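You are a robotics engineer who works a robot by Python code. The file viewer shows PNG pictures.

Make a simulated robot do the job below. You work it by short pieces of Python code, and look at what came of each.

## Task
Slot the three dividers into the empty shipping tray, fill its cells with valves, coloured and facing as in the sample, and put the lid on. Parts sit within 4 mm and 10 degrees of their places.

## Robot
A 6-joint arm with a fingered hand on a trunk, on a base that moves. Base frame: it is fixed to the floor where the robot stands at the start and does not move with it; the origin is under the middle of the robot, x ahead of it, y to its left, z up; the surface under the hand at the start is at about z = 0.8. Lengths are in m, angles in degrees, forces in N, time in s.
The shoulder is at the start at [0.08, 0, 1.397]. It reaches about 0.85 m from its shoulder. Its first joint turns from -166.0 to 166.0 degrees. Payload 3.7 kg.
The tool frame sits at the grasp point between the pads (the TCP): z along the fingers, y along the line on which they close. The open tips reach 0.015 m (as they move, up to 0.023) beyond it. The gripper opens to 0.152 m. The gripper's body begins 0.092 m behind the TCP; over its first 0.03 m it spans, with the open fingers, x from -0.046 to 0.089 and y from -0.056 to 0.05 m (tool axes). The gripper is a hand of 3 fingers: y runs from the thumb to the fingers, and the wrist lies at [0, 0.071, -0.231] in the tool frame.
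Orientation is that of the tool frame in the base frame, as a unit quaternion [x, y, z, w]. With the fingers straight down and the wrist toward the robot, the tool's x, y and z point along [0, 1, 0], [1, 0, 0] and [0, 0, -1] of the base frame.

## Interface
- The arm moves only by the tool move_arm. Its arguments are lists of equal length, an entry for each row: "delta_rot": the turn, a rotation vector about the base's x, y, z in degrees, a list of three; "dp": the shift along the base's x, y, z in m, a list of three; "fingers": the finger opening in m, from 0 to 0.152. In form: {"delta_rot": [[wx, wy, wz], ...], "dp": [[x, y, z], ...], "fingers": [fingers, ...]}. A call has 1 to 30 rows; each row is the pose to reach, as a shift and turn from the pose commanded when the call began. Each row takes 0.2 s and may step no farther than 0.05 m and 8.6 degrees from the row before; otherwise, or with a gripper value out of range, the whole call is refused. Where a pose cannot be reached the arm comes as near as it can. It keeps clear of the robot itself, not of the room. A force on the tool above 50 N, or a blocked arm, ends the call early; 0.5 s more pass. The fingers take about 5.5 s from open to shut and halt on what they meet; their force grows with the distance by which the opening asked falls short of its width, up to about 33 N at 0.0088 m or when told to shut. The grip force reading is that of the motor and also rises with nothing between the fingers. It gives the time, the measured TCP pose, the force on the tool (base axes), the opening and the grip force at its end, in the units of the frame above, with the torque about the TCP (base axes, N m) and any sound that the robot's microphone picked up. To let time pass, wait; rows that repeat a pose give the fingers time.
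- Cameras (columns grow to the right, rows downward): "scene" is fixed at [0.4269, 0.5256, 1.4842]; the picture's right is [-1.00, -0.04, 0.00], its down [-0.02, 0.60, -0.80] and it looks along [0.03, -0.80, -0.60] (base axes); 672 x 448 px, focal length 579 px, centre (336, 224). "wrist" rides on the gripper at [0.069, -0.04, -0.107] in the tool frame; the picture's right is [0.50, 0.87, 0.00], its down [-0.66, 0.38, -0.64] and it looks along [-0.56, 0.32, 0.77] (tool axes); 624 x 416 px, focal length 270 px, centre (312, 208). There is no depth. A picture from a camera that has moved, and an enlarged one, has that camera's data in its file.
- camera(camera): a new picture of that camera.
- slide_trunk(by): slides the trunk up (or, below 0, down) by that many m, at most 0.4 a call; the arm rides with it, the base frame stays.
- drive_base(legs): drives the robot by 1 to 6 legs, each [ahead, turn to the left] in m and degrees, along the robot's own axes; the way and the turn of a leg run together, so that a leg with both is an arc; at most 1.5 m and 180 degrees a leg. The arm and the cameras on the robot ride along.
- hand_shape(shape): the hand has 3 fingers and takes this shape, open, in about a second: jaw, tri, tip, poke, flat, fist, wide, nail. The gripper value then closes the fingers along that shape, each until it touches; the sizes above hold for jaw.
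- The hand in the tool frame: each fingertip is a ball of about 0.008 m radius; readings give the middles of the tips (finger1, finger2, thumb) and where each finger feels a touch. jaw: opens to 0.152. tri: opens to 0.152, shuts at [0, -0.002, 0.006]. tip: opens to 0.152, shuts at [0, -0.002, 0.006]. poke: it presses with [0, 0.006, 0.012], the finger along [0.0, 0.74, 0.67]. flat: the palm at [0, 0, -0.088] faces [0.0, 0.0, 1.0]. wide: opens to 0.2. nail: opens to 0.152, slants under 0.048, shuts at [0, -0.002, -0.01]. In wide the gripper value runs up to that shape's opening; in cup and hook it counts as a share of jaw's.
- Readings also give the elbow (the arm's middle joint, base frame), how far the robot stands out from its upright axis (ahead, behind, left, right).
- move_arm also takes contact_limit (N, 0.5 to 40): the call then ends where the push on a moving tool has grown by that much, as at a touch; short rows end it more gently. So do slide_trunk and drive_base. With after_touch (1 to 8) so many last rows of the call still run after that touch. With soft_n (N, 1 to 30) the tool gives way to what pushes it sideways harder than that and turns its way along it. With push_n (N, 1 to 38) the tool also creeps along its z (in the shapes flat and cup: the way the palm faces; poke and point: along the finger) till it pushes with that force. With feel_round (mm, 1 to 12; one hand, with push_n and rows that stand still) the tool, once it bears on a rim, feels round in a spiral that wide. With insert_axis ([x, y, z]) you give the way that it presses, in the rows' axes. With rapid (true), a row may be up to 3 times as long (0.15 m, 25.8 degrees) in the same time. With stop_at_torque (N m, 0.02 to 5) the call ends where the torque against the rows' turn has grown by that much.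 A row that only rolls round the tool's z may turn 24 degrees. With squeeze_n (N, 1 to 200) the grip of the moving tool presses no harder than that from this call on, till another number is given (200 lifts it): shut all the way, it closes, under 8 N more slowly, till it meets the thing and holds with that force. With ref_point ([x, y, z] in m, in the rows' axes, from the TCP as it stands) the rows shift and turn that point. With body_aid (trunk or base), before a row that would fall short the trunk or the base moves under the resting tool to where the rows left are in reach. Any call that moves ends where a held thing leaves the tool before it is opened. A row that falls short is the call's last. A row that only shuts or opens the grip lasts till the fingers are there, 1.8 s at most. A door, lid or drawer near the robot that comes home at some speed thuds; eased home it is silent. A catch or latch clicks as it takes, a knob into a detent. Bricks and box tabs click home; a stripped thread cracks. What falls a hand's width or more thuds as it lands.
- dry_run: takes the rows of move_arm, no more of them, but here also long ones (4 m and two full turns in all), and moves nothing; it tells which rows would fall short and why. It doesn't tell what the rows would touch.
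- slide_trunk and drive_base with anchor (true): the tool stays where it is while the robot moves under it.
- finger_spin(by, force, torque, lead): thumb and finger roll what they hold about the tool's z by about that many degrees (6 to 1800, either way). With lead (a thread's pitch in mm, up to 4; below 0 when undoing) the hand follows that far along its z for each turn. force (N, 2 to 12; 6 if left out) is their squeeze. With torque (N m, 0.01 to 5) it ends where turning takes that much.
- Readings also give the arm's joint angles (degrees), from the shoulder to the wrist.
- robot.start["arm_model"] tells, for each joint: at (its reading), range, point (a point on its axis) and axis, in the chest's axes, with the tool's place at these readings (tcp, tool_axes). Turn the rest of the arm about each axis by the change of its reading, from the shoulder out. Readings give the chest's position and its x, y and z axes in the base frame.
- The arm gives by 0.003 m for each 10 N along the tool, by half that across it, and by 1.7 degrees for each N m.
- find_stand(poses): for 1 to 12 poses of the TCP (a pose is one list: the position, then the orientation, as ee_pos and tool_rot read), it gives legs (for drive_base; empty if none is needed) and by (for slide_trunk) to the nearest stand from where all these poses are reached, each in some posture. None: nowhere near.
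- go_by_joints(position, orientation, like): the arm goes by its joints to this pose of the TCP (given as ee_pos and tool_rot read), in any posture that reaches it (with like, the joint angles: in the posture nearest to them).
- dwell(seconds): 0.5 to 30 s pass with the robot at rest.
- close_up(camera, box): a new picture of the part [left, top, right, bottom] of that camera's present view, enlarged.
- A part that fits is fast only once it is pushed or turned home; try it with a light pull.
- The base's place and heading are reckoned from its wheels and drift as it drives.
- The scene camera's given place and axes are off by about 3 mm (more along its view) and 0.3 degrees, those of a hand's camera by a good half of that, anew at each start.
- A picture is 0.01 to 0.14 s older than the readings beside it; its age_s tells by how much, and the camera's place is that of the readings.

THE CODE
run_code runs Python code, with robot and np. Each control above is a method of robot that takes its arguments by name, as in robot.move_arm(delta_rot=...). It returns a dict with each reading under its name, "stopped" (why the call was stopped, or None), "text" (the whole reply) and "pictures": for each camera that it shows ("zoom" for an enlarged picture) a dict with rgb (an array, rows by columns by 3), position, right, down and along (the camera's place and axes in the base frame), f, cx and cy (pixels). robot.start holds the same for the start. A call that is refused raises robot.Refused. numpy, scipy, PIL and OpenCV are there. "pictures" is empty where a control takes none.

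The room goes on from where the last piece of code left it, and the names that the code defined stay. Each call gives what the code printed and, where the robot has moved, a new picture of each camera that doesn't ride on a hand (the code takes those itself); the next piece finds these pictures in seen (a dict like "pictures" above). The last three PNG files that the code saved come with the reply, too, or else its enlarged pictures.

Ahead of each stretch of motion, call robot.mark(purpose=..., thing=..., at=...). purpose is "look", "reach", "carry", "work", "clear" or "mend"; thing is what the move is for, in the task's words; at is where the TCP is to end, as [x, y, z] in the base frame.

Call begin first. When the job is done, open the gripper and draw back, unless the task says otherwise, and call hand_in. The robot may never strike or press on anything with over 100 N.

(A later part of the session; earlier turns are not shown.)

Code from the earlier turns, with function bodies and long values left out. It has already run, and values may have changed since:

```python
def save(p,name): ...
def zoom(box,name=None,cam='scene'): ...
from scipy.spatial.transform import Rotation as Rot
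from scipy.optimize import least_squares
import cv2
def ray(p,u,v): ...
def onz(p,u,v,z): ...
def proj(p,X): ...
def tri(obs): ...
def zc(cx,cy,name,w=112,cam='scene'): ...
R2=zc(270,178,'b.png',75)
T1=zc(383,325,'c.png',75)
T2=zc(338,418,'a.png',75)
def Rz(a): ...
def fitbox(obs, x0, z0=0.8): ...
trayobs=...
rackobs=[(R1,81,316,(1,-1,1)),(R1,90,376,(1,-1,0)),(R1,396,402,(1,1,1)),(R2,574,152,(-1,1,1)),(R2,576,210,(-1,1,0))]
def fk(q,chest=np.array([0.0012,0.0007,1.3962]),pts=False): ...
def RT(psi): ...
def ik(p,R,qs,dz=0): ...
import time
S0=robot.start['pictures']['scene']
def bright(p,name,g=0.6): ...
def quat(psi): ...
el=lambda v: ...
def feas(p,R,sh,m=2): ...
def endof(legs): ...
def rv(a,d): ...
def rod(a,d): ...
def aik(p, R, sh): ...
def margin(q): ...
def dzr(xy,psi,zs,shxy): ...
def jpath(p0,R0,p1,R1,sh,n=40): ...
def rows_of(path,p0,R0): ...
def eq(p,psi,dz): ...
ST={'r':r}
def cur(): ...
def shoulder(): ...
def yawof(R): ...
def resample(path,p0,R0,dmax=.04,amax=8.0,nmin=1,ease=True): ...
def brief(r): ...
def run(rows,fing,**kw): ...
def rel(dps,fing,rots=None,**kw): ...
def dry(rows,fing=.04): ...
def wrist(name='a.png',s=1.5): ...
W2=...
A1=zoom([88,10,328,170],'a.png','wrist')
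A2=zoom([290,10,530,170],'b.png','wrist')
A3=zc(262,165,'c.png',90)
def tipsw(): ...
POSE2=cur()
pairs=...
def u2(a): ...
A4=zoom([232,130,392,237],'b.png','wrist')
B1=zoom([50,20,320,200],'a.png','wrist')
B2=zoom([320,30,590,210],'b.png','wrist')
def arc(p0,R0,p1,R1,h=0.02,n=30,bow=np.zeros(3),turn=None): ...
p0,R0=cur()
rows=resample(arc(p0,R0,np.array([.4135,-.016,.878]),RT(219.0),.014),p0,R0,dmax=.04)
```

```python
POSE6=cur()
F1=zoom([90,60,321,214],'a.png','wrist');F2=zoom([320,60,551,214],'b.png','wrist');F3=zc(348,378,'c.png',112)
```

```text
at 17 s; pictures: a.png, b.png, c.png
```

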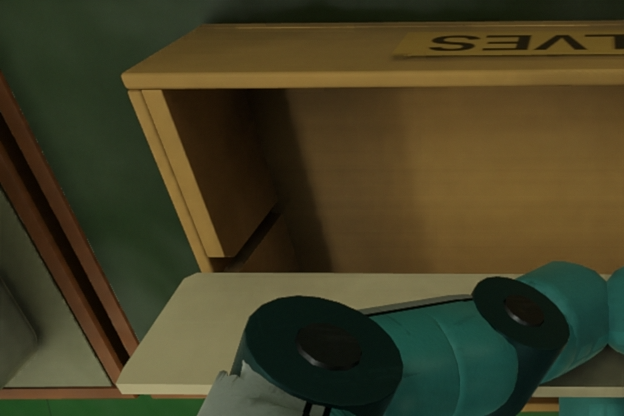

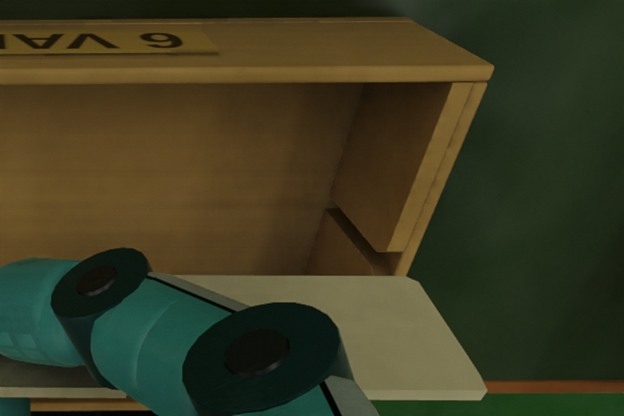

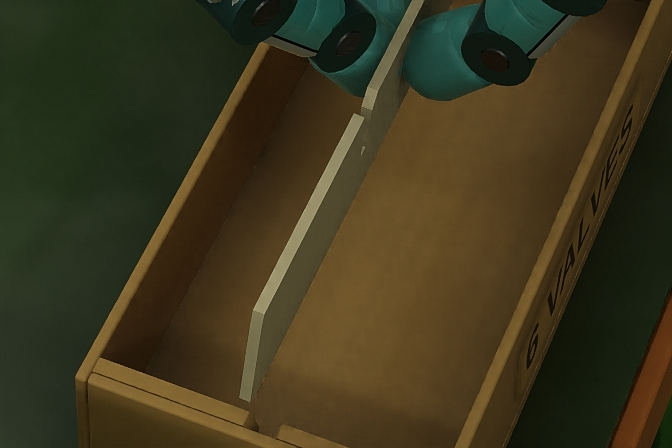

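```python
PAR={};OBS=[]
def par(n,x,sig): PAR[n]=dict(x=np.array(x,float),m=np.array(x,float),s=np.ones(len(x))*sig)
par('scene',[0]*6,[.008,.008,.005,.5,.5,.7]);par('wrist',[0]*6,[.002,.002,.003,.2,.2,.2]);par('foc',[0,0],.002)
par('tz',[.8],.004)
def camkey(p):
    if np.allclose(p['position'],S0['position'],atol=1e-4): return 'scene'
    k='w%.4f_%.4f_%.4f'%tuple(p['position'])
    if k not in PAR: par(k,[0]*6,[.0005,.0005,.0005,.15,.15,.15])
    return k
def rvm(v): return cv2.Rodrigues(np.radians(np.array(v,float)))[0]
def cal(p,V=None):
    k=camkey(p)
    if V is None: V={n:d['x'] for n,d in PAR.items()}
    M=np.c_[p['right'],p['down'],p['along']];o=np.array(p['position'])
    if k=='scene': o=o+V[k][:3];M=rvm(V[k][3:])@M;f=p['f']*(1+V['foc'][0])
    else:
        o=o+M@V['wrist'][:3]+V[k][:3];M=rvm(V[k][3:])@M@rvm(V['wrist'][3:]);f=p['f']*(1+V['foc'][1])
    return dict(position=o,right=M[:,0],down=M[:,1],along=M[:,2],f=f,cx=p['cx'],cy=p['cy'],rgb=p['rgb'])
def ob(p,u,v,fn,s=1.0): camkey(p);OBS.append((p,np.array([u,v],float),fn,s))
def solve(names=None,obs=None,show=2.5):
    names=list(PAR) if names is None else names;obs=OBS if obs is None else obs
    V={n:d['x'].copy() for n,d in PAR.items()};ix=np.cumsum([0]+[len(V[n]) for n in names])
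    m=np.concatenate([PAR[n]['m'] for n in names]);s=np.concatenate([PAR[n]['s'] for n in names])
    def f(y):
        x=m+y*s
        for n,a,b in zip(names,ix[:-1],ix[1:]): V[n]=x[a:b]
        C={};out=[]
        for p,uv,fn,sg in obs:
            if id(p) not in C: C[id(p)]=cal(p,V)
            out.append((proj(C[id(p)],fn(V))-uv)/sg)
        return np.r_[np.concatenate(out),y]
    r=least_squares(f,(np.concatenate([V[n] for n in names])-m)/s,loss='soft_l1',f_scale=2.,max_nfev=40);f(r.x)
    sd=np.sqrt(np.diag(np.linalg.inv(r.jac.T@r.jac)))*s
    for n,a,b in zip(names,ix[:-1],ix[1:]): PAR[n]['x']=V[n].copy();PAR[n]['sd']=sd[a:b]
    e=r.fun[:2*len(obs)].reshape(-1,2);print('rms',np.sqrt((e**2).mean()).round(2),[(tuple(obs[i][1].tolist()),e[i].round(1).tolist()) for i in range(len(obs)) if np.abs(e[i]).max()>show])
def val(n): return PAR[n]['x']
def VV(): return {n:d['x'] for n,d in PAR.items()}
def boxpt(n,dim,sx,sy,sz,off=(0,0,0)):
    return lambda V: np.array([V[n][0],V[n][1],V['tz'][0]])+rvm([0,0,V[n][2]])@(np.array([sx/2,sy/2,sz])*V[dim]+off)
def plR(x): return rvm([0,0,x[3]])@rvm([0,x[4],0])@rvm([x[5],0,0])
par('pl',[.0025,.033,.181,.079,.003,.0296,.0041],[.0002,.002,.002,.001,.002,.001,.001]) # thick,height,long,short,chamfer,notch x,notch half
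def plpt(n,kind,sx,sy,w='top'):
    def fn(V):
        th,H,LL,LS,c,nx,nh=V['pl'];L=LL if kind=='L' else LS
        loc={'top':(L/2,0),'cu':(L/2,-H+c),'cl':(L/2-c,-H),'bot':(L/2,-H),'no':(nx+nh,0),'ni':(nx-nh,0)}[w]
        return V[n][:3]+plR(V[n])@np.array([sx*loc[0],sy*th/2,loc[1]])
    return fn
par('tray',[.4127,-.0177,69.3],[.02,.02,3]);par('trayd',[.189,.086,.037],.003);par('gr',[.007,.004],.002)
for p,u,v,s in trayobs+[(F1,121,74,(1,-1,1)),(F1,205,23,(1,-1,0)),(F2,494,66,(-1,-1,1)),(F2,409,17,(-1,-1,0))]: ob(p,u,v,boxpt('tray','trayd',*s),1.5)
def grpt(n,sx,sy): return lambda V: boxpt(n,'trayd',sx,0,1,(-sx*V['gr'][0],sy*V['gr'][1],0))(V)
for p,u,v,s in [(F1,224,257,(1,-1)),(F2,386,251,(-1,-1)),(T1,298,173,(-1,-1)),(T1,341,186,(-1,1)),(T2,297,148,(1,-1)),(T2,345,165,(1,1))]: ob(p,u,v,grpt('tray',*s),1.3)
par('rack',[.6316,-.479,69.3],[.02,.02,3]);par('rackd',[.219,.0795,.016],.003)
for p,u,v,s in rackobs+[(A1,23,41,(1,-1,1)),(A2,550,43,(-1,-1,1)),(B1,0,53,(1,-1,1)),(B2,622,20,(-1,-1,1))]: ob(p,u,v,boxpt('rack','rackd',*s),2)
par('s1',[.67,-.44,.837,69,0,0],[.02,.02,.005,3,.1,5]);par('s2',[.633,-.535,.837,69,0,0],[.02,.02,.005,3,.1,5]);par('L0',[.61,-.47,.837,69,0,0],[.02,.02,.005,3,.1,5])
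for n,k,sx,l in [('s1','S',1,pairs['s1a']+[(B1,67.5,198)]),('s1','S',-1,pairs['s1b']+[(B1,546,196)]),('s2','S',1,pairs['s2a']+[(B2,70.5,172)]),('s2','S',-1,pairs['s2b']+[(B2,556,169)]),('L0','L',1,pairs['La']),('L0','L',-1,pairs['Lb']+[(B2,421.5,389)])]:
    for o in l: ob(*o,plpt(n,k,sx,0))
ob(A4,130,269,plpt('L0','L',1,0,'ni'));ob(A4,537,268.5,plpt('L0','L',-1,0,'ni'))
for uv,s,w in [((220,356),1,'no'),((238,337),1,'ni'),((344,227),-1,'ni'),((362,209),-1,'no')]: ob(R2,*uv,plpt('L0','L',s,0,w),1.5)
tp=POSE2[0]+np.array([[0.0245, 0.014, 0.0059], [-0.0245, 0.014, 0.0058], [0.0003, -0.0283, 0.0058]])@POSE2[1].T
for t_,uv,uw in zip(tp,[(356,191),(450,268),(268,279)],[(547,236),(470.5,332),(395,232)]):
    ob(A3,*uv,(lambda V,t_=t_:t_),3);ob(W2,uw[0]/1.5,uw[1]/1.5,(lambda V,t_=t_:t_),2)
par('L1',[.412,-.016,.879,69,0,0],[.02,.02,.01,5,5,15])
for p,u,v,a in [(F1,116,384,(1,-1)),(F1,121,394,(1,1)),(F1,184,278,(1,-1,'cu')),(F1,200,272,(1,-1,'cl')),(F2,487,391,(-1,-1)),(F2,481,401,(-1,1)),(F2,418,282,(-1,-1,'cu')),(F2,404,276,(-1,-1,'cl')),
 (F3,253,311,(1,-1)),(F3,264,315,(1,1)),(F3,240,398,(1,-1,'cu')),(F3,250,401,(1,1,'cu')),(F3,354,113,(1,-1,'no')),(F3,364,117,(1,1,'no')),(F3,368,87,(1,-1,'ni')),(F3,377,90,(1,1,'ni'))]: ob(p,u,v,plpt('L1','L',*a))
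t0=time.time();solve();print(time.time()-t0)
for n,d in PAR.items(): print(n,d['x'],d['sd'])
```

```text
rms 0.6 []
3.0438175201416016
scene [-0.0045  0.0011 -0.0006 -0.0546 -0.1971  0.0616] [0.0019 0.0021 0.0025 0.0921 0.1181 0.0857]
wrist [ 0.0002  0.0013 -0.0027  0.1081 -0.0385 -0.0657] [0.0006 0.0007 0.0007 0.161  0.1304 0.1138]
foc [-0.0004  0.0001] [0.0018 0.0019]
tz [0.801] [0.0007]
pl [0.0024 0.0339 0.18   0.079  0.0021 0.0295 0.004 ] [0.0001 0.0002 0.0005 0.0002 0.0001 0.0001 0.0001]
tray [ 0.4111 -0.0161 69.2885] [0.0008 0.001  0.1043]
trayd [0.1888 0.0859 0.0373] [0.0006 0.0003 0.0003]
gr [0.0066 0.0038] [0.0001 0.0001]
w0.4900_-0.0429_0.9816 [ 0.0001 -0.     -0.      0.0893  0.0437  0.0156] [0.0005 0.0005 0.0004 0.1347 0.1305 0.1111]
rack [ 0.6306 -0.4785 69.2492] [0.0004 0.0006 0.1357]
rackd [0.2184 0.0795 0.016 ] [0.0007 0.0004 0.0005]
w0.6817_-0.5031_0.9886 [ 0.0004 -0.0005  0.0005 -0.0195 -0.0449  0.0293] [0.0004 0.0005 0.0004 0.1179 0.129  0.0982]
w0.6856_-0.4974_0.9415 [-0.0005  0.0005 -0.0003 -0.0504 -0.0698 -0.0308] [0.0004 0.0005 0.0004 0.1136 0.1329 0.098 ]
s1 [ 0.6698 -0.4381  0.8405 69.1728  0.0175  0.    ] [0.0004 0.0006 0.0006 0.1669 0.093  5.    ]
s2 [ 0.6331 -0.5347  0.8407 69.2389 -0.0153 -0.    ] [0.0004 0.0006 0.0006 0.1691 0.0945 5.    ]
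L0 [ 0.6093 -0.4703  0.8407 69.1486 -0.0043 -0.    ] [0.0004 0.0006 0.0005 0.1346 0.0797 5.    ]
L1 [ 0.4115 -0.0138  0.882  69.1908  0.9672 -6.4967] [0.0008 0.0009 0.0007 0.1415 0.1454 0.2612]
at 17 s; pictures: none, as the robot has not moved
```

```python
def tool_for(objp,objR,tp,tR,pose=None):
    p0,R0=pose or cur();D=tR@objR.T
    return np.array(tp)+D@(p0-objp),D@R0
rim=val('tz')[0]+val('trayd')[2];Hh=val('pl')[1];tr=val('tray')
for zb in (rim+.003,rim-.015,rim-.034):
    g,Rg=tool_for(val('L1')[:3],plR(val('L1')),[tr[0],tr[1],zb+Hh],Rz(tr[2]))
    print(g,aik(g,Rg,shoulder()))
print(aik(*cur(),shoulder()))
```

```text
[ 0.4145 -0.0164  0.8685] [ -13.3559   -6.2476    0.      140.2307   20.038  -100.3644  166.3456]
[ 0.4145 -0.0164  0.8505] [-13.3559  -8.3065   0.     137.4999  19.805  -95.8612 164.6974]
[ 0.4145 -0.0164  0.8315] [-13.3559 -10.1368   0.     134.4501  19.702  -91.2679 163.0452]
[-19.1986  -8.4312   0.     143.8734  12.5645 -97.0969 166.3083]
at 17 s; pictures: none, as the robot has not moved
```

```python
g,Rg=tool_for(val('L1')[:3],plR(val('L1')),[tr[0],tr[1],rim+.003+Hh],Rz(tr[2]))
p0,R0=cur();run(resample([(g,Rg)],p0,R0,dmax=.005,amax=3),0.0)
POSE7=cur()
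G1=zoom([90,60,321,214],'a.png','wrist');G2=zoom([320,60,551,214],'b.png','wrist');G3=zc(348,385,'c.png',112)
```

```text
stop None pos [ 0.4129 -0.0183  0.8685] yaw -141.02 z [-0.0957  0.0635] F [-0.4, 0.0, 0.2] T [0.02, 0.03, 0.02] w 0.0025 gf 8.5 q [-47.1, -7.0, 0.0, 140.9, 20.7, -100.0, 166.0] trunk [-0.647, 0.193]
    fingertips: [[0.0073, 0.0037, 0.0056], [-0.0086, 0.0054, 0.0057], [-0.0003, -0.0069, 0.0053]]
    touch: [[0.0013, 0.003, 0.0064], [-0.0041, 0.0015, 0.0058], [-0.0023, -0.0034, 0.0055]]
    joints allow a turn about the tool's z of: [0.0, -40.0]
at 18 s; pictures: scene, a.png, b.png, c.png
```

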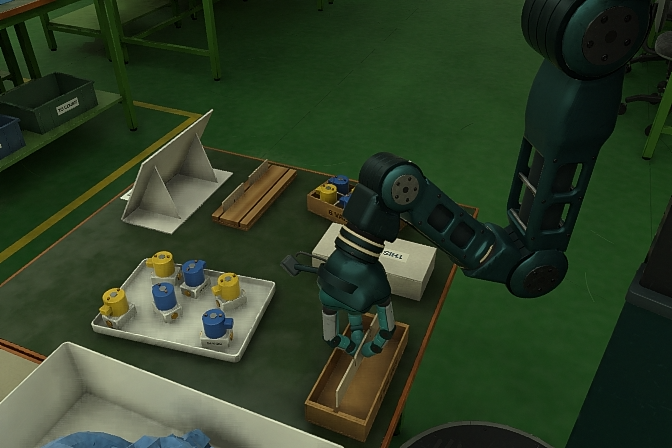

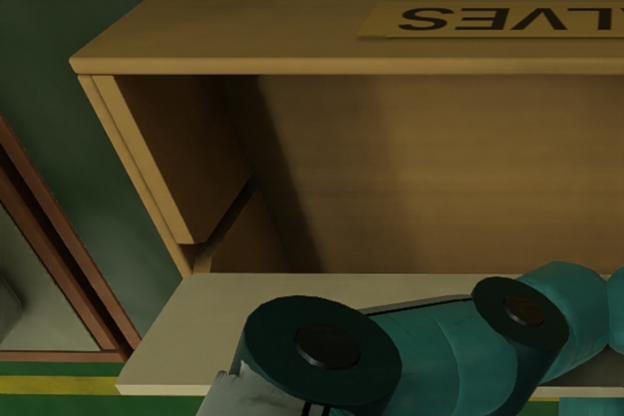

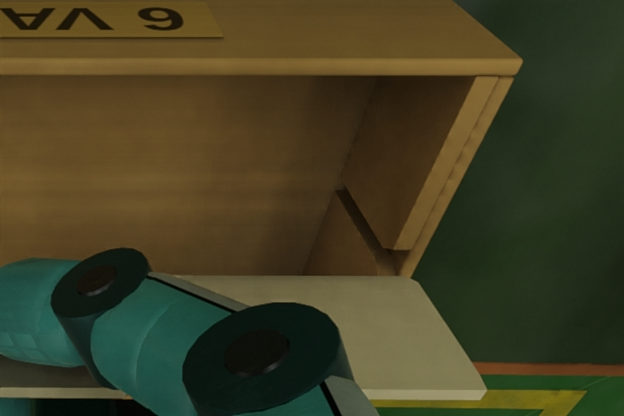

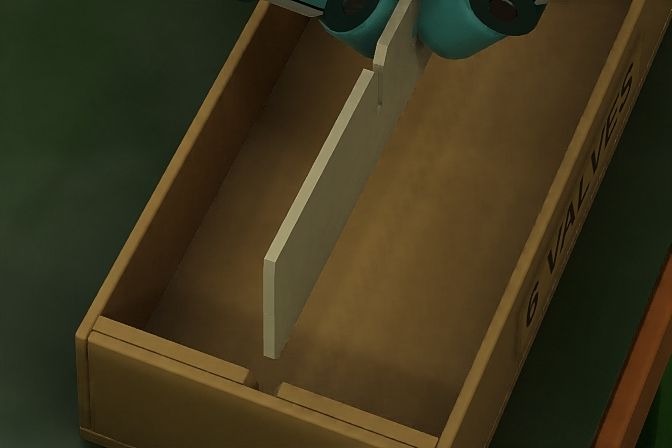

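```python
par('L2',[.411,-.018,.875,69,0,0],[.02,.02,.01,5,5,15])
for p,u,v,a in [(G1,116,384,(1,-1)),(G1,121,394,(1,1)),(G1,184,278,(1,-1,'cu')),(G1,200,272,(1,-1,'cl')),(G2,487,391,(-1,-1)),(G2,481,401,(-1,1)),(G2,418,282,(-1,-1,'cu')),(G2,404,276,(-1,-1,'cl')),
 (G3,263,259,(1,-1)),(G3,274,262,(1,1)),(G3,263.5,355,(1,-1,'cu')),(G3,274,358,(1,1,'cu')),(G3,363,69,(1,-1,'no')),(G3,373,72,(1,1,'no')),(G3,378,42,(1,-1,'ni')),(G3,388,45,(1,1,'ni'))]: ob(p,u,v,plpt('L2','L',*a))
for p,u,v,s in [(G1,68,60,(1,-1,1)),(G2,523,59,(-1,-1,1))]: ob(p,u,v,boxpt('tray','trayd',*s),1.5)
for p,u,v,s in [(G1,195,243,(1,-1)),(G2,394,249,(-1,-1)),(G3,250,370,(1,-1)),(G3,282,382,(1,1))]: ob(p,u,v,grpt('tray',*s),1.3)
solve()
for n in ('scene','wrist','tz','pl','tray','trayd','L1','L2','s1','s2'): print(n,val(n))
d=val('L2')[:3]+plR(val('L2'))@[0,0,-val('pl')[1]]-np.r_[val('tray')[:2],val('tz')+val('trayd')[2]];print(d@u2(69.3),d@u2(-20.7),d[2])
```

```text
rms 0.6 []
scene [-0.0054  0.0021 -0.0015 -0.119  -0.2199  0.0974]
wrist [ 0.0002  0.0011 -0.0029  0.0336 -0.0335 -0.1044]
tz [0.8013]
pl [0.0024 0.034  0.1802 0.0791 0.0021 0.0296 0.0041]
tray [ 0.4108 -0.0154 69.3279]
trayd [0.1887 0.0858 0.0373]
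L1 [ 0.4111 -0.0132  0.8822 69.234   0.9265 -6.4279]
L2 [ 0.4088 -0.0174  0.8773 69.0029 -0.6786 -0.0666]
s1 [ 0.6698 -0.438   0.8405 69.2232  0.0191 -0.    ]
s2 [ 0.6332 -0.5347  0.8408 69.2838 -0.0159 -0.    ]
-0.0021760171079824773 -0.0010975875721360307 0.004785365292243049
at 18 s; pictures: none, as the robot has not moved
```

```python
c=-d.copy();c[2]=0;w=np.array([0,0,.3])+u2(159.3)*.4
rel([c+[0,0,-.002],c+[0,0,-.006],c+[0,0,-.010],c+[0,0,-.014]],0.0,[w]*4,contact_limit=4)
W8=wrist();H3=zc(355,375,'b.png',190)
```

```text
stop None pos [ 0.4125 -0.0188  0.8551] yaw -140.51 z [-0.1056  0.0522] F [0.0, -0.5, -0.2] T [0.0, 0.0, 0.05] w 0.0025 gf 8.9 q [-47.5, -7.9, 0.0, 138.4, 20.2, -97.5, 164.7] trunk [-0.647, 0.193]
    fingertips: [[0.0073, 0.0037, 0.0056], [-0.0086, 0.0054, 0.0057], [-0.0003, -0.0069, 0.0053]]
    touch: [[0.0013, 0.0032, 0.0059], [-0.0042, 0.0022, 0.006], [-0.0014, -0.0031, 0.006]]
    joints allow a turn about the tool's z of: [0.0, -40.0]
at 19 s; pictures: scene, a.png, b.png
```

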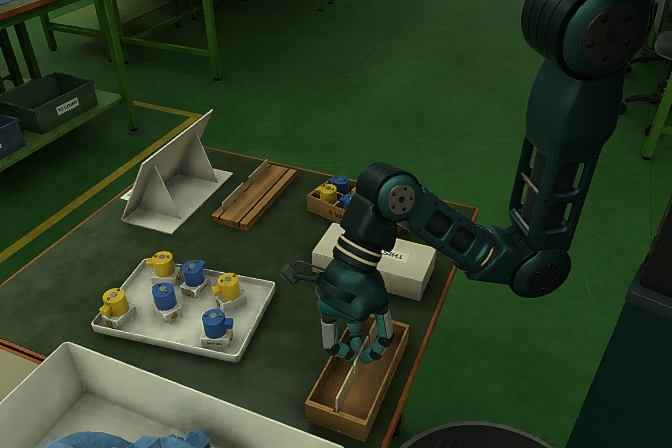

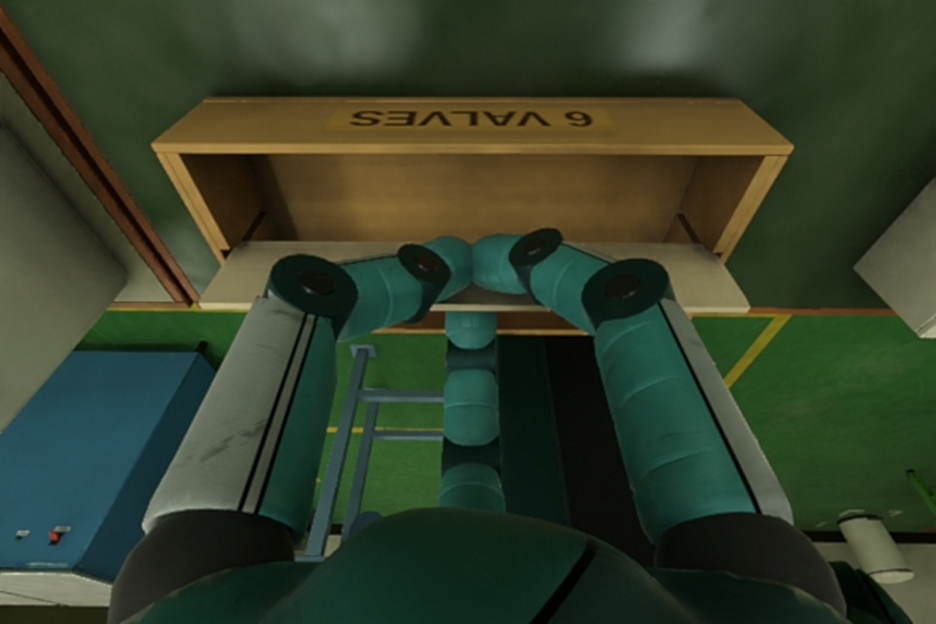

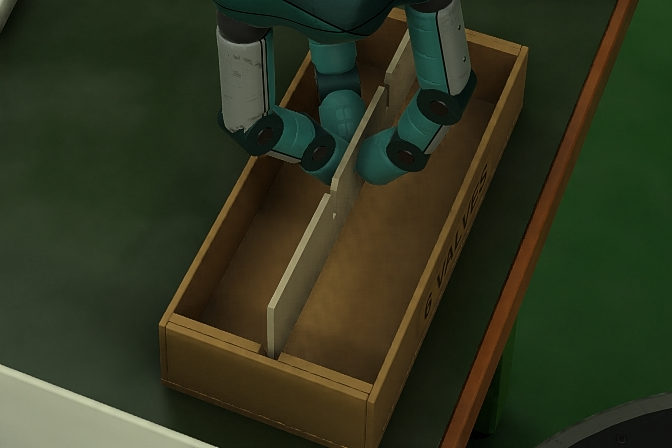

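```python
rel([[.0005,.0005,-z] for z in (.005,.010,.015,.020,.023,.025,.027,.029)],0.0,contact_limit=4)
W8=wrist();H3=zc(355,375,'b.png',190)
```

```text
stop stopped in row 8: the force on the tool changed by as much as was asked; the commanded pose now lies on the row's line, as far along as the tool got pos [ 0.415  -0.0161  0.8309] yaw -140.52 z [-0.1048  0.054 ] F [0.0, 0.5, 1.1] T [0.02, 0.01, 0.0] w 0.0021 gf 10.8 q [-47.7, -10.0, 0.0, 134.1, 19.9, -91.3, 162.6] trunk [-0.648, 0.192]
    fingertips: [[0.0061, 0.0039, 0.0052], [-0.0086, 0.0054, 0.0057], [-0.0003, -0.0069, 0.0053]]
    touch: [[0.0019, 0.0032, 0.0065], [-0.0043, 0.0019, 0.0068], [-0.0009, -0.0039, 0.0045]]
    joints allow a turn about the tool's z of: [10.0, -50.0]
    stopped in row 8: the force on the tool changed by as much as was asked; the commanded pose now lies on the row's line, as far along as the tool got
at 21 s; pictures: scene, a.png, b.png
```

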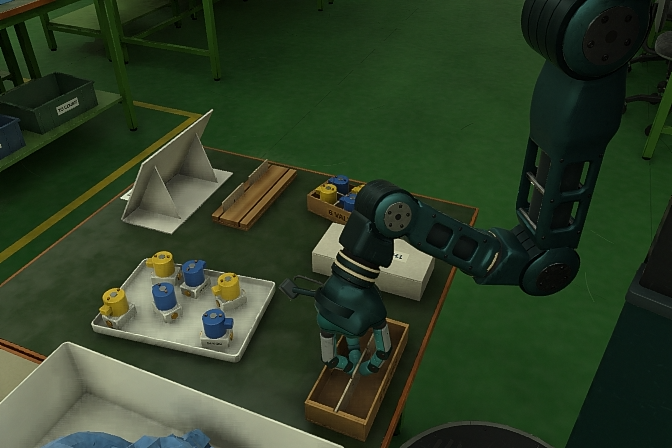

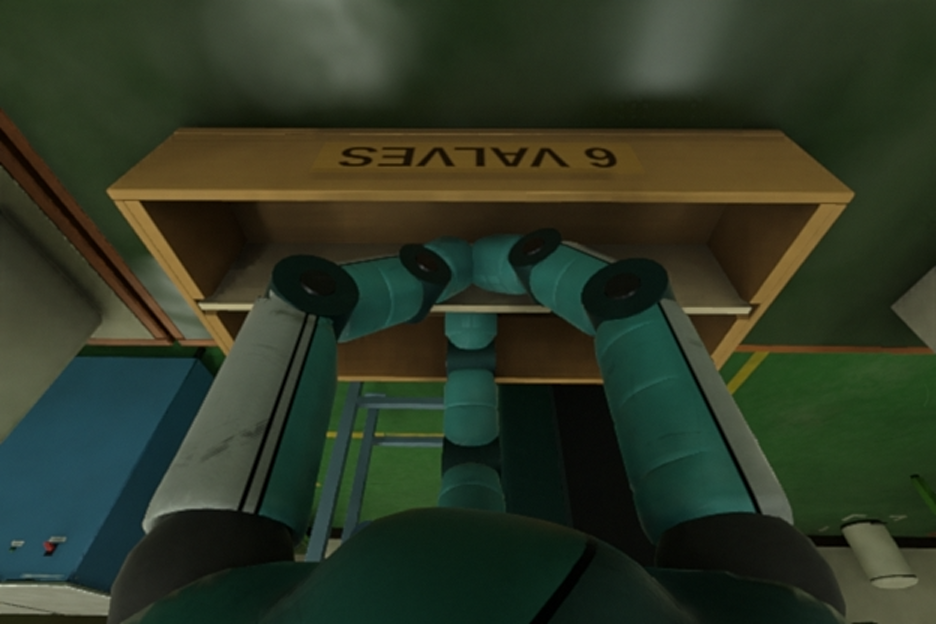

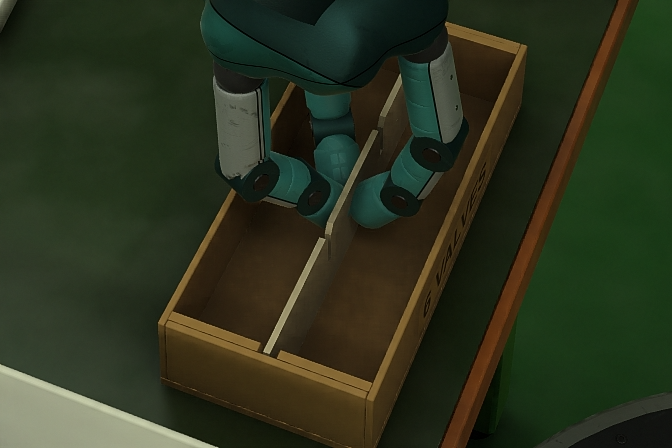

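```python
def hop(p0,R0,p1,R1,zc_,up,dn,n=60,bow=np.zeros(3),dyaw=None):
    # straight up by 'up', rounded transfer at height zc_, straight down the last 'dn'
    a=p0+[0,0,up];b=p1+[0,0,dn];out=[(p0+[0,0,up*s],R0) for s in (.5,1)] if up>0 else []
    w=Rot.from_matrix(R1@R0.T).as_rotvec()
    for t in np.linspace(0,1,n+1)[1:]:
        s=(1-np.cos(np.pi*t))/2;zl=a[2]+(b[2]-a[2])*s
        X_=a+(b-a)*s+bow*np.sin(np.pi*s);X_[2]=zl+max(0,zc_-zl)*np.sin(np.pi*t)**.7 if t<1 else b[2]
        out.append((X_,Rot.from_rotvec(w*s).as_matrix()@R0))
    return out,([(p1,R1)] if dn>0 else [])
def hoprows(p1,R1,zc_,up,dn,**k):
    p0,R0=cur();p1=np.array(p1,float);m,e=hop(p0,R0,p1,R1,zc_,up,dn,**k)
    rows=[]
    if up>0:
        rows=[(p0+[0,0,up*s],R0) for s in ((.35,1) if up<.03 else (.2,.55,1))];m=m[2:]
    rows+=resample(m,p0+[0,0,up],R0,dmax=.042)
    if dn>0: rows+=[(p1+[0,0,dn*s],R1) for s in (.5,.15,0)]
    return rows
def margins(rows): return [round(margin(aik(X_,Q,shoulder()))) for X_,Q in rows]
p0,R0=cur()
robot.mark(purpose='clear',thing='long divider',at=list(map(float,p0+[0,0,.03])))
rel([[0,0,0]],0.016)
g=np.r_[val('s1')[:2],.8393]+u2(159.2)*.002
rows=hoprows(g,RT(159.2),.89,.026,.022);print(margins(rows))
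robot.mark(purpose='reach',thing='first short divider',at=list(map(float,g)))
if dry(rows) and ST['r']['grip_width']>.012:
    run(rows,[.016]*2+[.026]*(len(rows)-2))
    W9=wrist();I3=zc(232,186,'b.png',90)
```

```text
stop None pos [ 0.415  -0.0161  0.8304] yaw -140.51 z [-0.1056  0.0522] F [-0.5, 0.4, 1.6] T [-0.01, 0.01, -0.02] w 0.0171 gf 0.1 q [-47.7, -10.1, 0.0, 134.0, 19.9, -91.2, 162.5] trunk [-0.648, 0.192]
    mean force: [-0.03, 0.07, 0.77]
    fingertips: [[0.0133, 0.0082, 0.0054], [-0.0153, 0.0081, 0.0056], [-0.0001, -0.0157, 0.0057]]
    joints allow a turn about the tool's z of: [10.0, -50.0]
[9, 7, 7, 8, 9, 9, 10, 11, 12, 12, 12, 11, 10, 8, 7, 6, 7, 7, 7]
19 every row is in reach
stop None pos [ 0.6669 -0.439   0.8393] yaw 159.06 z [-0.0022 -0.0039] F [0.5, 0.6, -0.1] T [0.02, 0.0, -0.01] w 0.0266 gf 0.0 q [0.1, 40.8, 0.0, 60.8, 9.6, -62.7, 164.9] trunk [-0.648, 0.192]
    fingertips: [[0.0187, 0.0115, 0.0063], [-0.0184, 0.0109, 0.0061], [-0.0001, -0.0224, 0.0059]]
    joints allow a turn about the tool's z of: [0.0, -60.0]
at 27 s; pictures: scene, a.png, b.png
```

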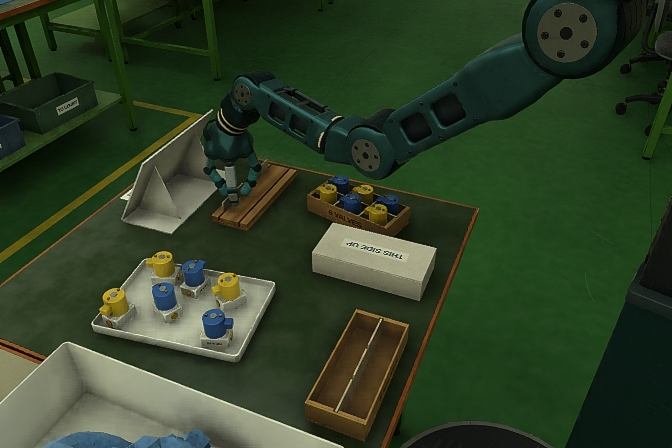

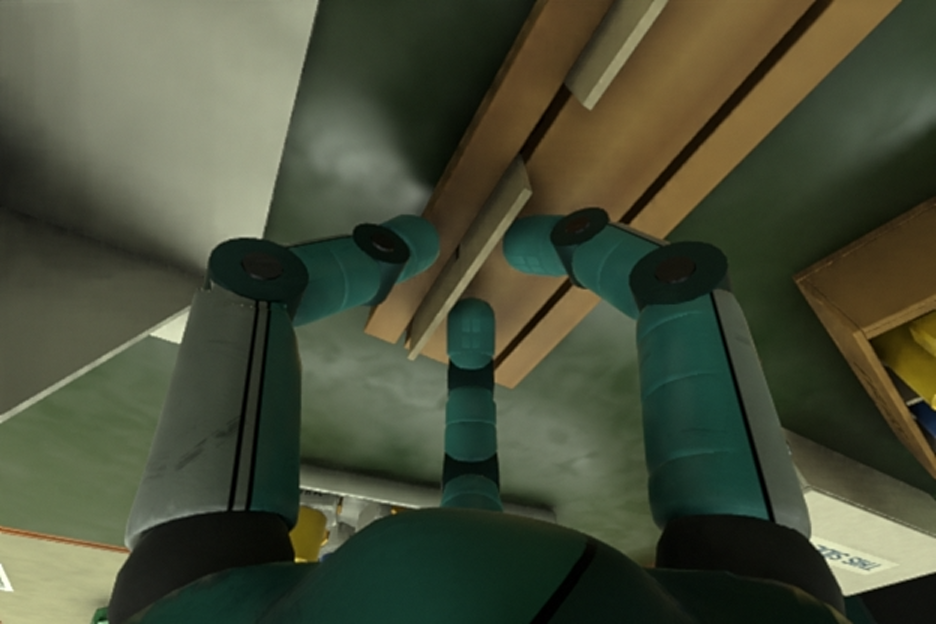

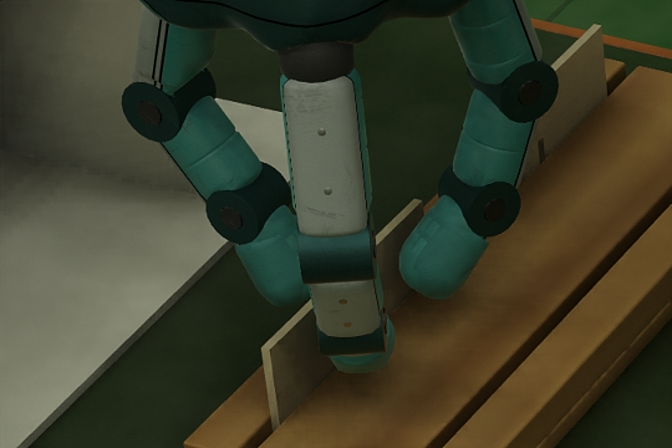

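```python
POSE9=cur()
J1=zoom([200,60,485,250],'a.png','wrist');J2=zc(368,343,'b.png',112);J3=zc(345,400,'c.png',112)
V=VV()
print([proj(cal(J1),plpt(n,'S',s,0)(V)) for n,s in (('s1',1),('s1',-1),('s2',1))],proj(cal(I3),tipsw()));TIPS9=tipsw()
```

```text
[array([157.6507, 393.0623]), array([328.8284, 144.8331]), array([412.224 ,  24.4825])] [[430.4917 267.6401]
 [357.5951 337.5125]
 [287.1224 275.0885]]
at 27 s; pictures: a.png, b.png, c.png
```

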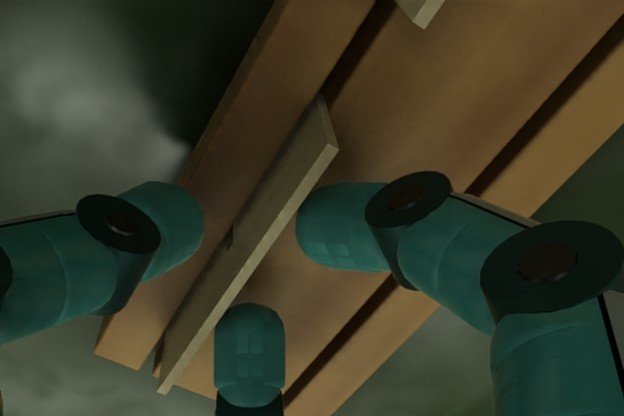

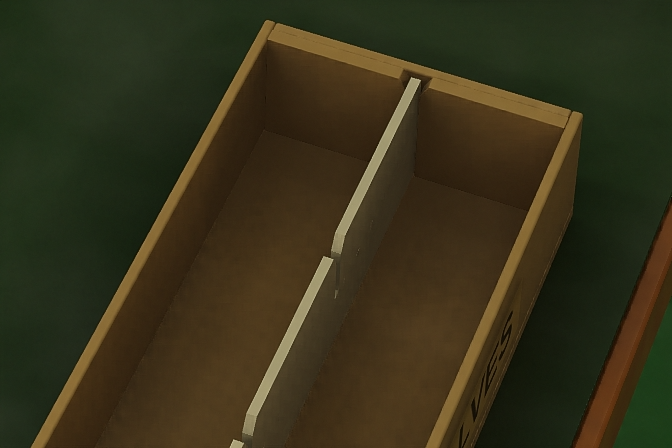

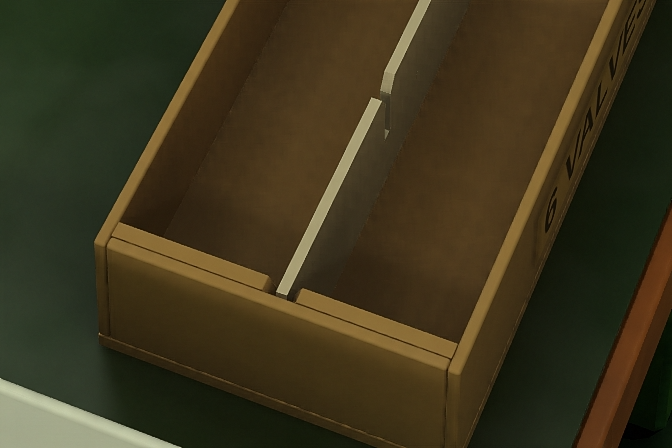

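```python
for uv,(n,s) in zip([(162,393),(333,147),(419,25)],(('s1',1),('s1',-1),('s2',1))): ob(J1,*uv,plpt(n,'S',s,0))
ob(J1,94,352,boxpt('rack','rackd',1,-1,1),2)
par('tray2',val('tray'),[.01,.01,3]);par('L3',[.411,-.015,.838,69.3,0,0],[.01,.01,.0007,3,.2,1])
for p,u,v,s in [(J2,266,19,(-1,-1,1)),(J2,583,113,(-1,1,1)),(J2,573,213,(-1,1,0)),(J3,94,243,(1,-1,1)),(J3,460,375,(1,1,1)),(J3,99,344,(1,-1,0))]: ob(p,u,v,boxpt('tray2','trayd',*s),1.2)
for p,u,v,a in [(J2,416,78,(-1,0)),(J2,341,233,(-1,0,'no')),(J2,328,258,(-1,0,'ni')),(J2,252,414,(1,0,'ni')),(J3,389,72,(1,0,'ni')),(J3,376,99,(1,0,'no')),(J3,282,293,(1,0))]: ob(p,u,v,plpt('L3','L',*a))
solve()
for n in ('wrist','tz','tray','tray2','L3','s1','s2'): print(n,val(n))
p0,R0=cur();print('in tool',R0.T@(val('s1')[:3]-p0))
rel([[.0005,.001,0]],0.0,squeeze_n=12)
if ST['r']['gripper_force']<6: r=robot.dwell(seconds=.5);ST['r']=r;brief(r)
robot.mark(purpose='carry',thing='first short divider',at=[0.401,-0.044,0.852])
rel([[0,0,.005],[0,0,.014],[0,0,.028],[0,0,.042],[0,0,.05]],0.0)
K1=zoom([200,60,485,250],'a.png','wrist');K2=zc(232,170,'b.png',90)
```

```text
rms 0.59 []
wrist [-0.0002  0.0012 -0.003  -0.0177 -0.0597 -0.1023]
tz [0.8014]
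tray [ 0.4108 -0.015  69.3064]
tray2 [ 0.4108 -0.016  69.4596]
L3 [ 0.4108 -0.0161  0.838  69.5272 -0.0195  0.    ]
s1 [ 0.6697 -0.4376  0.8406 69.2236  0.0326 -0.    ]
s2 [ 0.633  -0.5345  0.8408 69.2925 -0.0088 -0.    ]
in tool [-0.0023 -0.0022 -0.0013]
stop None pos [ 0.6677 -0.438   0.8391] yaw 159.06 z [-0.0022 -0.0039] F [-0.2, -0.2, 0.0] T [0.03, 0.01, 0.04] w 0.0137 gf 0.0 q [0.0, 40.9, 0.0, 60.5, 9.5, -62.5, 165.0] trunk [-0.648, 0.192]
    fingertips: [[0.0133, 0.0084, 0.0058], [-0.0129, 0.0075, 0.0051], [-0.0009, -0.0149, 0.006]]
    joints allow a turn about the tool's z of: [0.0, -60.0]
stop None pos [ 0.6676 -0.4379  0.8396] yaw 159.06 z [-0.0022 -0.0039] F [-0.5, 0.1, 1.3] T [0.0, 0.02, 0.03] w 0.004 gf 0.2 q [0.0, 40.9, 0.0, 60.6, 9.6, -62.6, 165.0] trunk [-0.648, 0.192]
    mean force: [-0.05, 0.54, 0.79]
    fingertips: [[0.0092, 0.0047, 0.007], [-0.0082, 0.0048, 0.0058], [0.0005, -0.0122, 0.0072]]
    touch: [[0.0092, -0.0026, 0.0072], -, [0.0003, -0.0049, 0.0062]]
stop None pos [ 0.6671 -0.4391  0.8892] yaw 159.06 z [-0.0022 -0.0039] F [0.4, -0.6, 0.3] T [0.02, 0.01, 0.02] w 0.0054 gf 11.9 q [-0.1, 42.4, 0.0, 68.4, 8.8, -71.7, 166.8] trunk [-0.648, 0.192]
    fingertips: [[0.0056, 0.0039, 0.0053], [-0.0073, 0.0047, 0.0044], [0.0004, -0.009, 0.0043]]
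    touch: [[0.0047, 0.0008, 0.0047], [-0.0029, 0.0012, 0.0048], [-0.0008, -0.0059, 0.0053]]
    joints allow a turn about the tool's z of: [0.0, -70.0]
at 29 s; pictures: scene, a.png, b.png
```

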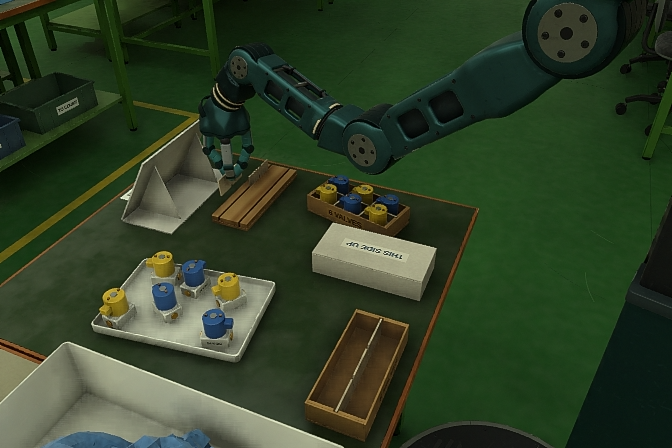

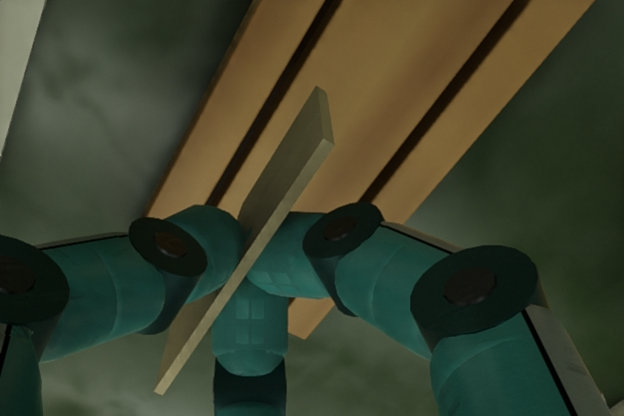

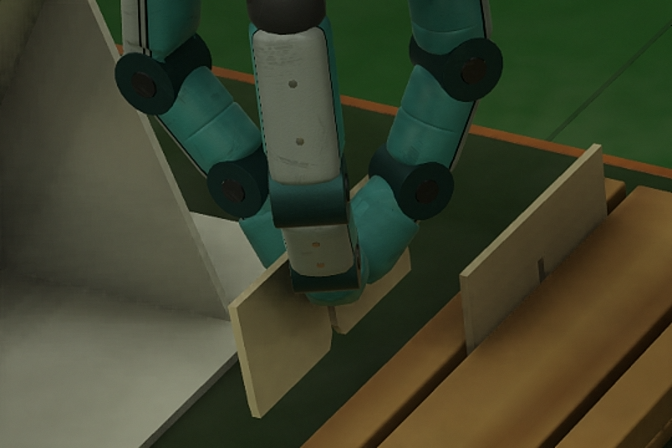

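```python
def fitplate(n,x0,l,kind='S'):
    par(n,x0,[.02,.02,.01,8,8,15]);k=len(OBS)
    for p,u,v,a in l: ob(p,u,v,plpt(n,kind,*a))
    solve([n]+list({camkey(o[0]) for o in OBS[k:]}-{'scene'}),OBS[k:]);print(n,val(n),PAR[n]['sd'])
fitplate('S1a',[.669,-.439,.89,69,0,0],[(K2,229,305,(1,-1)),(K2,236,308,(1,1)),(K2,251,415,(1,-1,'cu')),(K2,258,419,(1,1,'cu')),(K2,411,268,(-1,1,'cu')),(K1,324,139,(-1,-1)),(K1,334,145,(-1,1)),(K1,154,391,(1,-1)),(K1,161,396,(1,1)),(K1,317,85,(-1,-1,'cu')),(K1,325,91,(-1,1,'cu'))])
rim=val('tz')[0]+val('trayd')[2];tr=val('tray2')
def notch(s): return np.r_[tr[:2],rim]+u2(tr[2])*s*val('pl')[5]
g,Rg=tool_for(val('S1a')[:3],plR(val('S1a')),notch(-1)+[0,0,Hh+.007],Rz(tr[2]+90))
print(g,yawof(Rg),Rg[:,2],aik(g,Rg,shoulder()))
p0,R0=cur()
def arc2(p0,R0,p1,R1,h,pw=1,bow=np.zeros(3),n=40):
    w=Rot.from_matrix(R1@R0.T).as_rotvec()
    return [(p0+(p1-p0)*s+(np.array([0,0,h])+bow)*np.sin(np.pi*s),Rot.from_rotvec(w*s**pw).as_matrix()@R0) for s in np.linspace(0,1,n+1)[1:]]
rows=resample(arc2(p0,R0,g,Rg,.008),p0,R0);print(margins(rows));dry(rows,0.)
```

```text
rms 1.39 [((229.0, 305.0), [-0.4, 3.7]), ((258.0, 419.0), [0.1, -3.7])]
S1a [ 0.6723 -0.4371  0.8903 69.6655 -0.099   3.4875] [0.0002 0.0005 0.0004 0.1773 0.2248 0.3456]
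[ 0.4024 -0.049   0.8782] -111.14289737451969 [ 0.0269  0.0542 -0.9982] [   1.5635   -8.9222    0.      143.6808   43.5376 -110.1483  134.2125]
[8, 13, 17, 20, 17, 13, 10, 7, 5, 4, 4, 4, 3]
13 every row is in reach
at 29 s; pictures: scene
```

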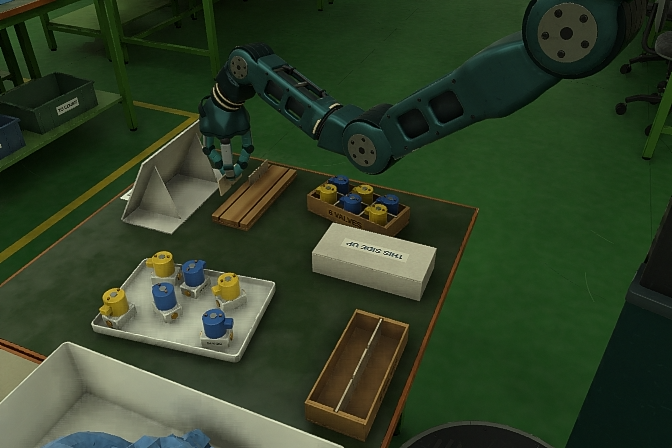

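```python
del OBS[-11:]
fitplate('S1a',[.669,-.439,.89,69,0,0],[(K2,229,305,(1,-1)),(K2,236,308,(1,1)),(K2,251,415,(1,-1,'bot')),(K2,258,419,(1,1,'bot')),(K2,411,268,(-1,1,'bot')),(K1,324,139,(-1,-1)),(K1,334,145,(-1,1)),(K1,154,391,(1,-1)),(K1,161,396,(1,1)),(K1,317,85,(-1,-1,'bot')),(K1,325,91,(-1,1,'bot'))])
def botc(n): return val(n)[:3]+plR(val(n))@[0,0,-val('pl')[1]]
N3=u2(tr[2]-90);T3=u2(tr[2])
g,Rg=tool_for(botc('S1a'),plR(val('S1a')),notch(-1)+N3*.002+[0,0,.009],plR([0,0,0,tr[2]+90,5,0]))
p0,R0=cur();rows=resample(arc2(p0,R0,g,Rg,.012),p0,R0);print(margins(rows),g)
if dry(rows,0.):
    run(rows,0.)
    M1=zoom([200,60,485,250],'a.png','wrist');M2=zc(368,343,'b.png',112);M3=wrist('c.png')
```

```text
rms 0.85 []
S1a [ 0.6727 -0.4378  0.8911 69.6817  0.3133  3.385 ] [0.0002 0.0006 0.0004 0.1794 0.1942 0.324 ]
[8, 13, 17, 21, 18, 14, 11, 8, 7, 6, 4, 1, 0] [ 0.4009 -0.049   0.8796]
13 every row is in reach
stop None pos [ 0.4022 -0.0455  0.8786] yaw -110.94 z [0.1053 0.0311] F [0.8, -0.6, -0.7] T [-0.01, -0.01, -0.01] w 0.0055 gf 12.1 q [-35.8, -12.3, 0.0, 146.4, 39.6, -105.7, 131.6] trunk [-0.648, 0.192]
    fingertips: [[0.0056, 0.0026, 0.005], [-0.0063, 0.0039, 0.0046], [0.0004, -0.009, 0.0043]]
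    touch: [[0.0025, -0.0002, 0.0056], [-0.0043, 0.0, 0.0043], [-0.0009, -0.0058, 0.0052]]
    joints allow a turn about the tool's z of: [0.0, -10.0]
at 33 s; pictures: scene, a.png, b.png, c.png
```

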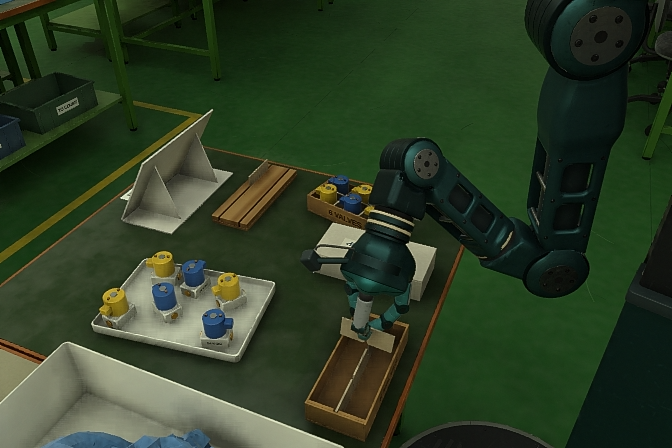

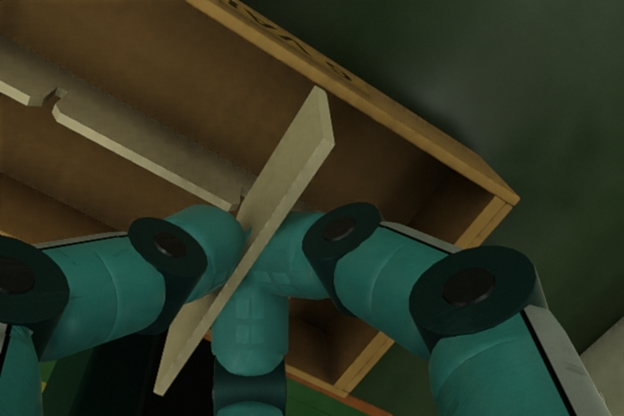

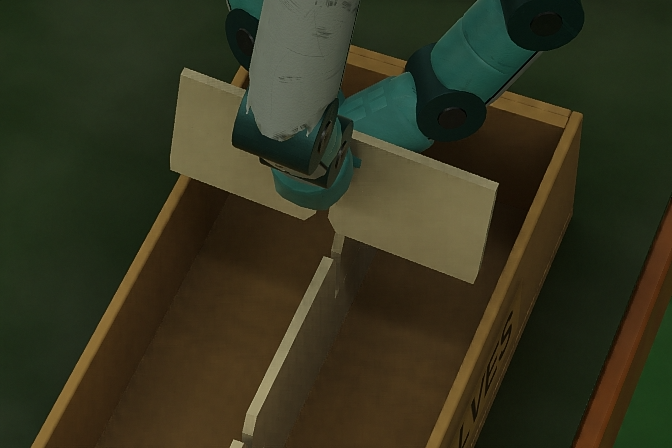

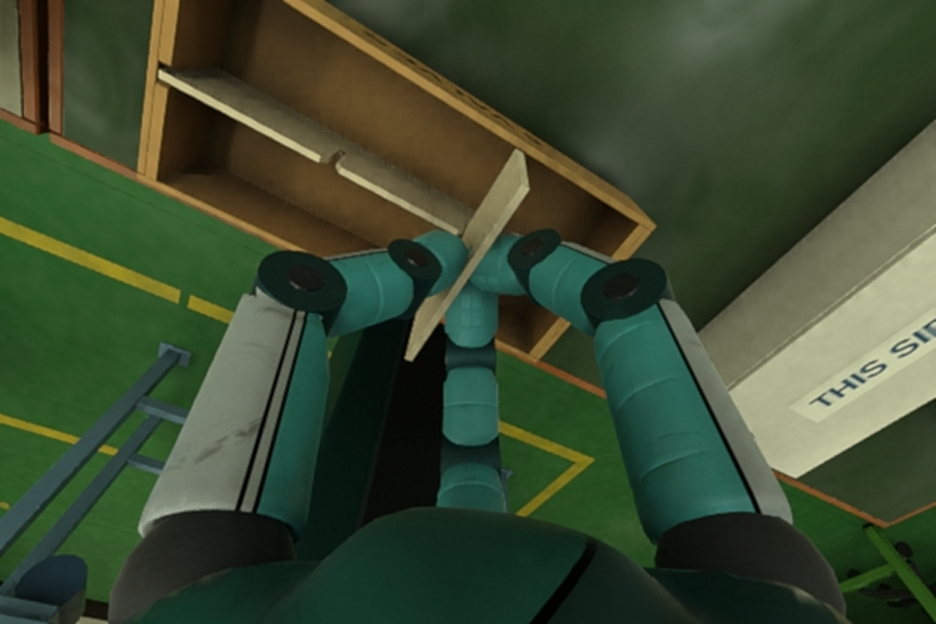

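```python
par('S1b',[.40,-.042,.88,159,5,0],[.02,.02,.01,8,8,15])
for p,u,v,a in [(M2,182,74,(-1,-1)),(M2,185,68,(-1,1)),(M2,496,190,(1,-1)),(M2,499,184,(1,1)),(M2,170,169,(-1,-1,'bot')),(M2,473,284,(1,-1,'bot')),(M1,325,139,(-1,-1)),(M1,335,145,(-1,1)),(M1,154,391,(1,-1)),(M1,161,396,(1,1)),(M1,316,85,(-1,-1,'bot')),(M1,325,91,(-1,1,'bot'))]: ob(p,u,v,plpt('S1b','S',*a))
for p,u,v,s in [(M1,521,198,(-1,-1,1)),(M1,340,400,(-1,1,1))]: ob(p,u,v,boxpt('tray2','trayd',*s),1.2)
ob(M3,136/1.5,180/1.5,boxpt('tray2','trayd',1,1,1),1)
for p,u,v,a in [(M1,29,99,(1,0,'no')),(M1,54,115,(1,0,'ni')),(M1,230,208,(-1,0,'ni')),(M3,160/1.5,74/1.5,(1,0))]: ob(p,u,v,plpt('L3','L',*a))
solve()
for n in ('scene','wrist','tz','pl','tray2','L3','S1b'): print(n,val(n))
rim=val('tz')[0]+val('trayd')[2];tr=val('tray2');POSEb=cur()
d=botc('S1b')-notch(-1);print('n,t,z',d@N3,d@T3,d[2])
print('inner width',[(onz(cal(J3),*uv,rim)-np.r_[tr[:2],0])@N3 for uv in ((120,223),(459,345))])
```

```text
rms 0.72 [((340.0, 400.0), [2.7, -0.3]), ((54.0, 115.0), [4.8, 1.3])]
scene [-0.0047  0.0033 -0.0001 -0.0756 -0.1796  0.0568]
wrist [-0.0002  0.0012 -0.0028  0.0153 -0.0779 -0.1161]
tz [0.8011]
pl [0.0024 0.0339 0.1804 0.079  0.0021 0.0297 0.0041]
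tray2 [ 0.4107 -0.0157 69.4514]
L3 [ 0.4108 -0.0152  0.8384 69.4992 -0.0221 -0.    ]
S1b [  0.4006  -0.0409   0.8815 159.2473   4.9204  -0.3168]
n,t,z 0.0023729125258106338 0.0026944888661699124 0.00930410722618169
inner width [np.float64(0.039804261489447844), np.float64(-0.040352480619382146)]
at 33 s; pictures: none, as the robot has not moved
```

```python
def predicted(n,pose):
    p,R=cur();D=R@pose[1].T;b=p+D@(botc(n)-pose[0]);return b,D@plR(val(n))
def report(n,pose,s):
    b,Rp=predicted(n,pose);d=b-notch(s);print('n,t,z mm',np.round(np.array([d@N3,d@T3,d[2]])*1000,1),'ypr',Rot.from_matrix(Rp).as_euler('ZYX',degrees=True).round(1));return d,Rp
c=-T3*.0022-N3*.0006
rel([c*.6+[0,0,-.004],c+[0,0,-.0075],c+[0,0,-.009]],0.)
d,Rp=report('S1b',POSEb,-1);print(ST['r']['chest position'])
M1=zoom([200,60,485,250],'a.png','wrist');M2=zc(368,343,'b.png',112)
```

```text
stop None pos [ 0.4016 -0.0459  0.872 ] yaw -110.95 z [0.1033 0.0315] F [0.4, 0.0, 0.9] T [-0.02, 0.0, 0.02] w 0.0056 gf 12.1 q [-35.0, -13.3, 0.0, 145.1, 39.7, -104.3, 129.6] trunk [-0.648, 0.192]
    fingertips: [[0.0067, 0.0036, 0.0048], [-0.0063, 0.0039, 0.0046], [0.0004, -0.009, 0.0043]]
    touch: [[0.0042, -0.0002, 0.0052], [-0.0043, 0.0, 0.0048], [0.0003, -0.0048, 0.0043]]
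    joints allow a turn about the tool's z of: [10.0, -10.0]
n,t,z mm [1.9 2.1 2.7] ypr [159.3   4.8  -0.3]
[0.1124, -0.0769, 1.2873]
at 34 s; pictures: scene, a.png, b.png
```

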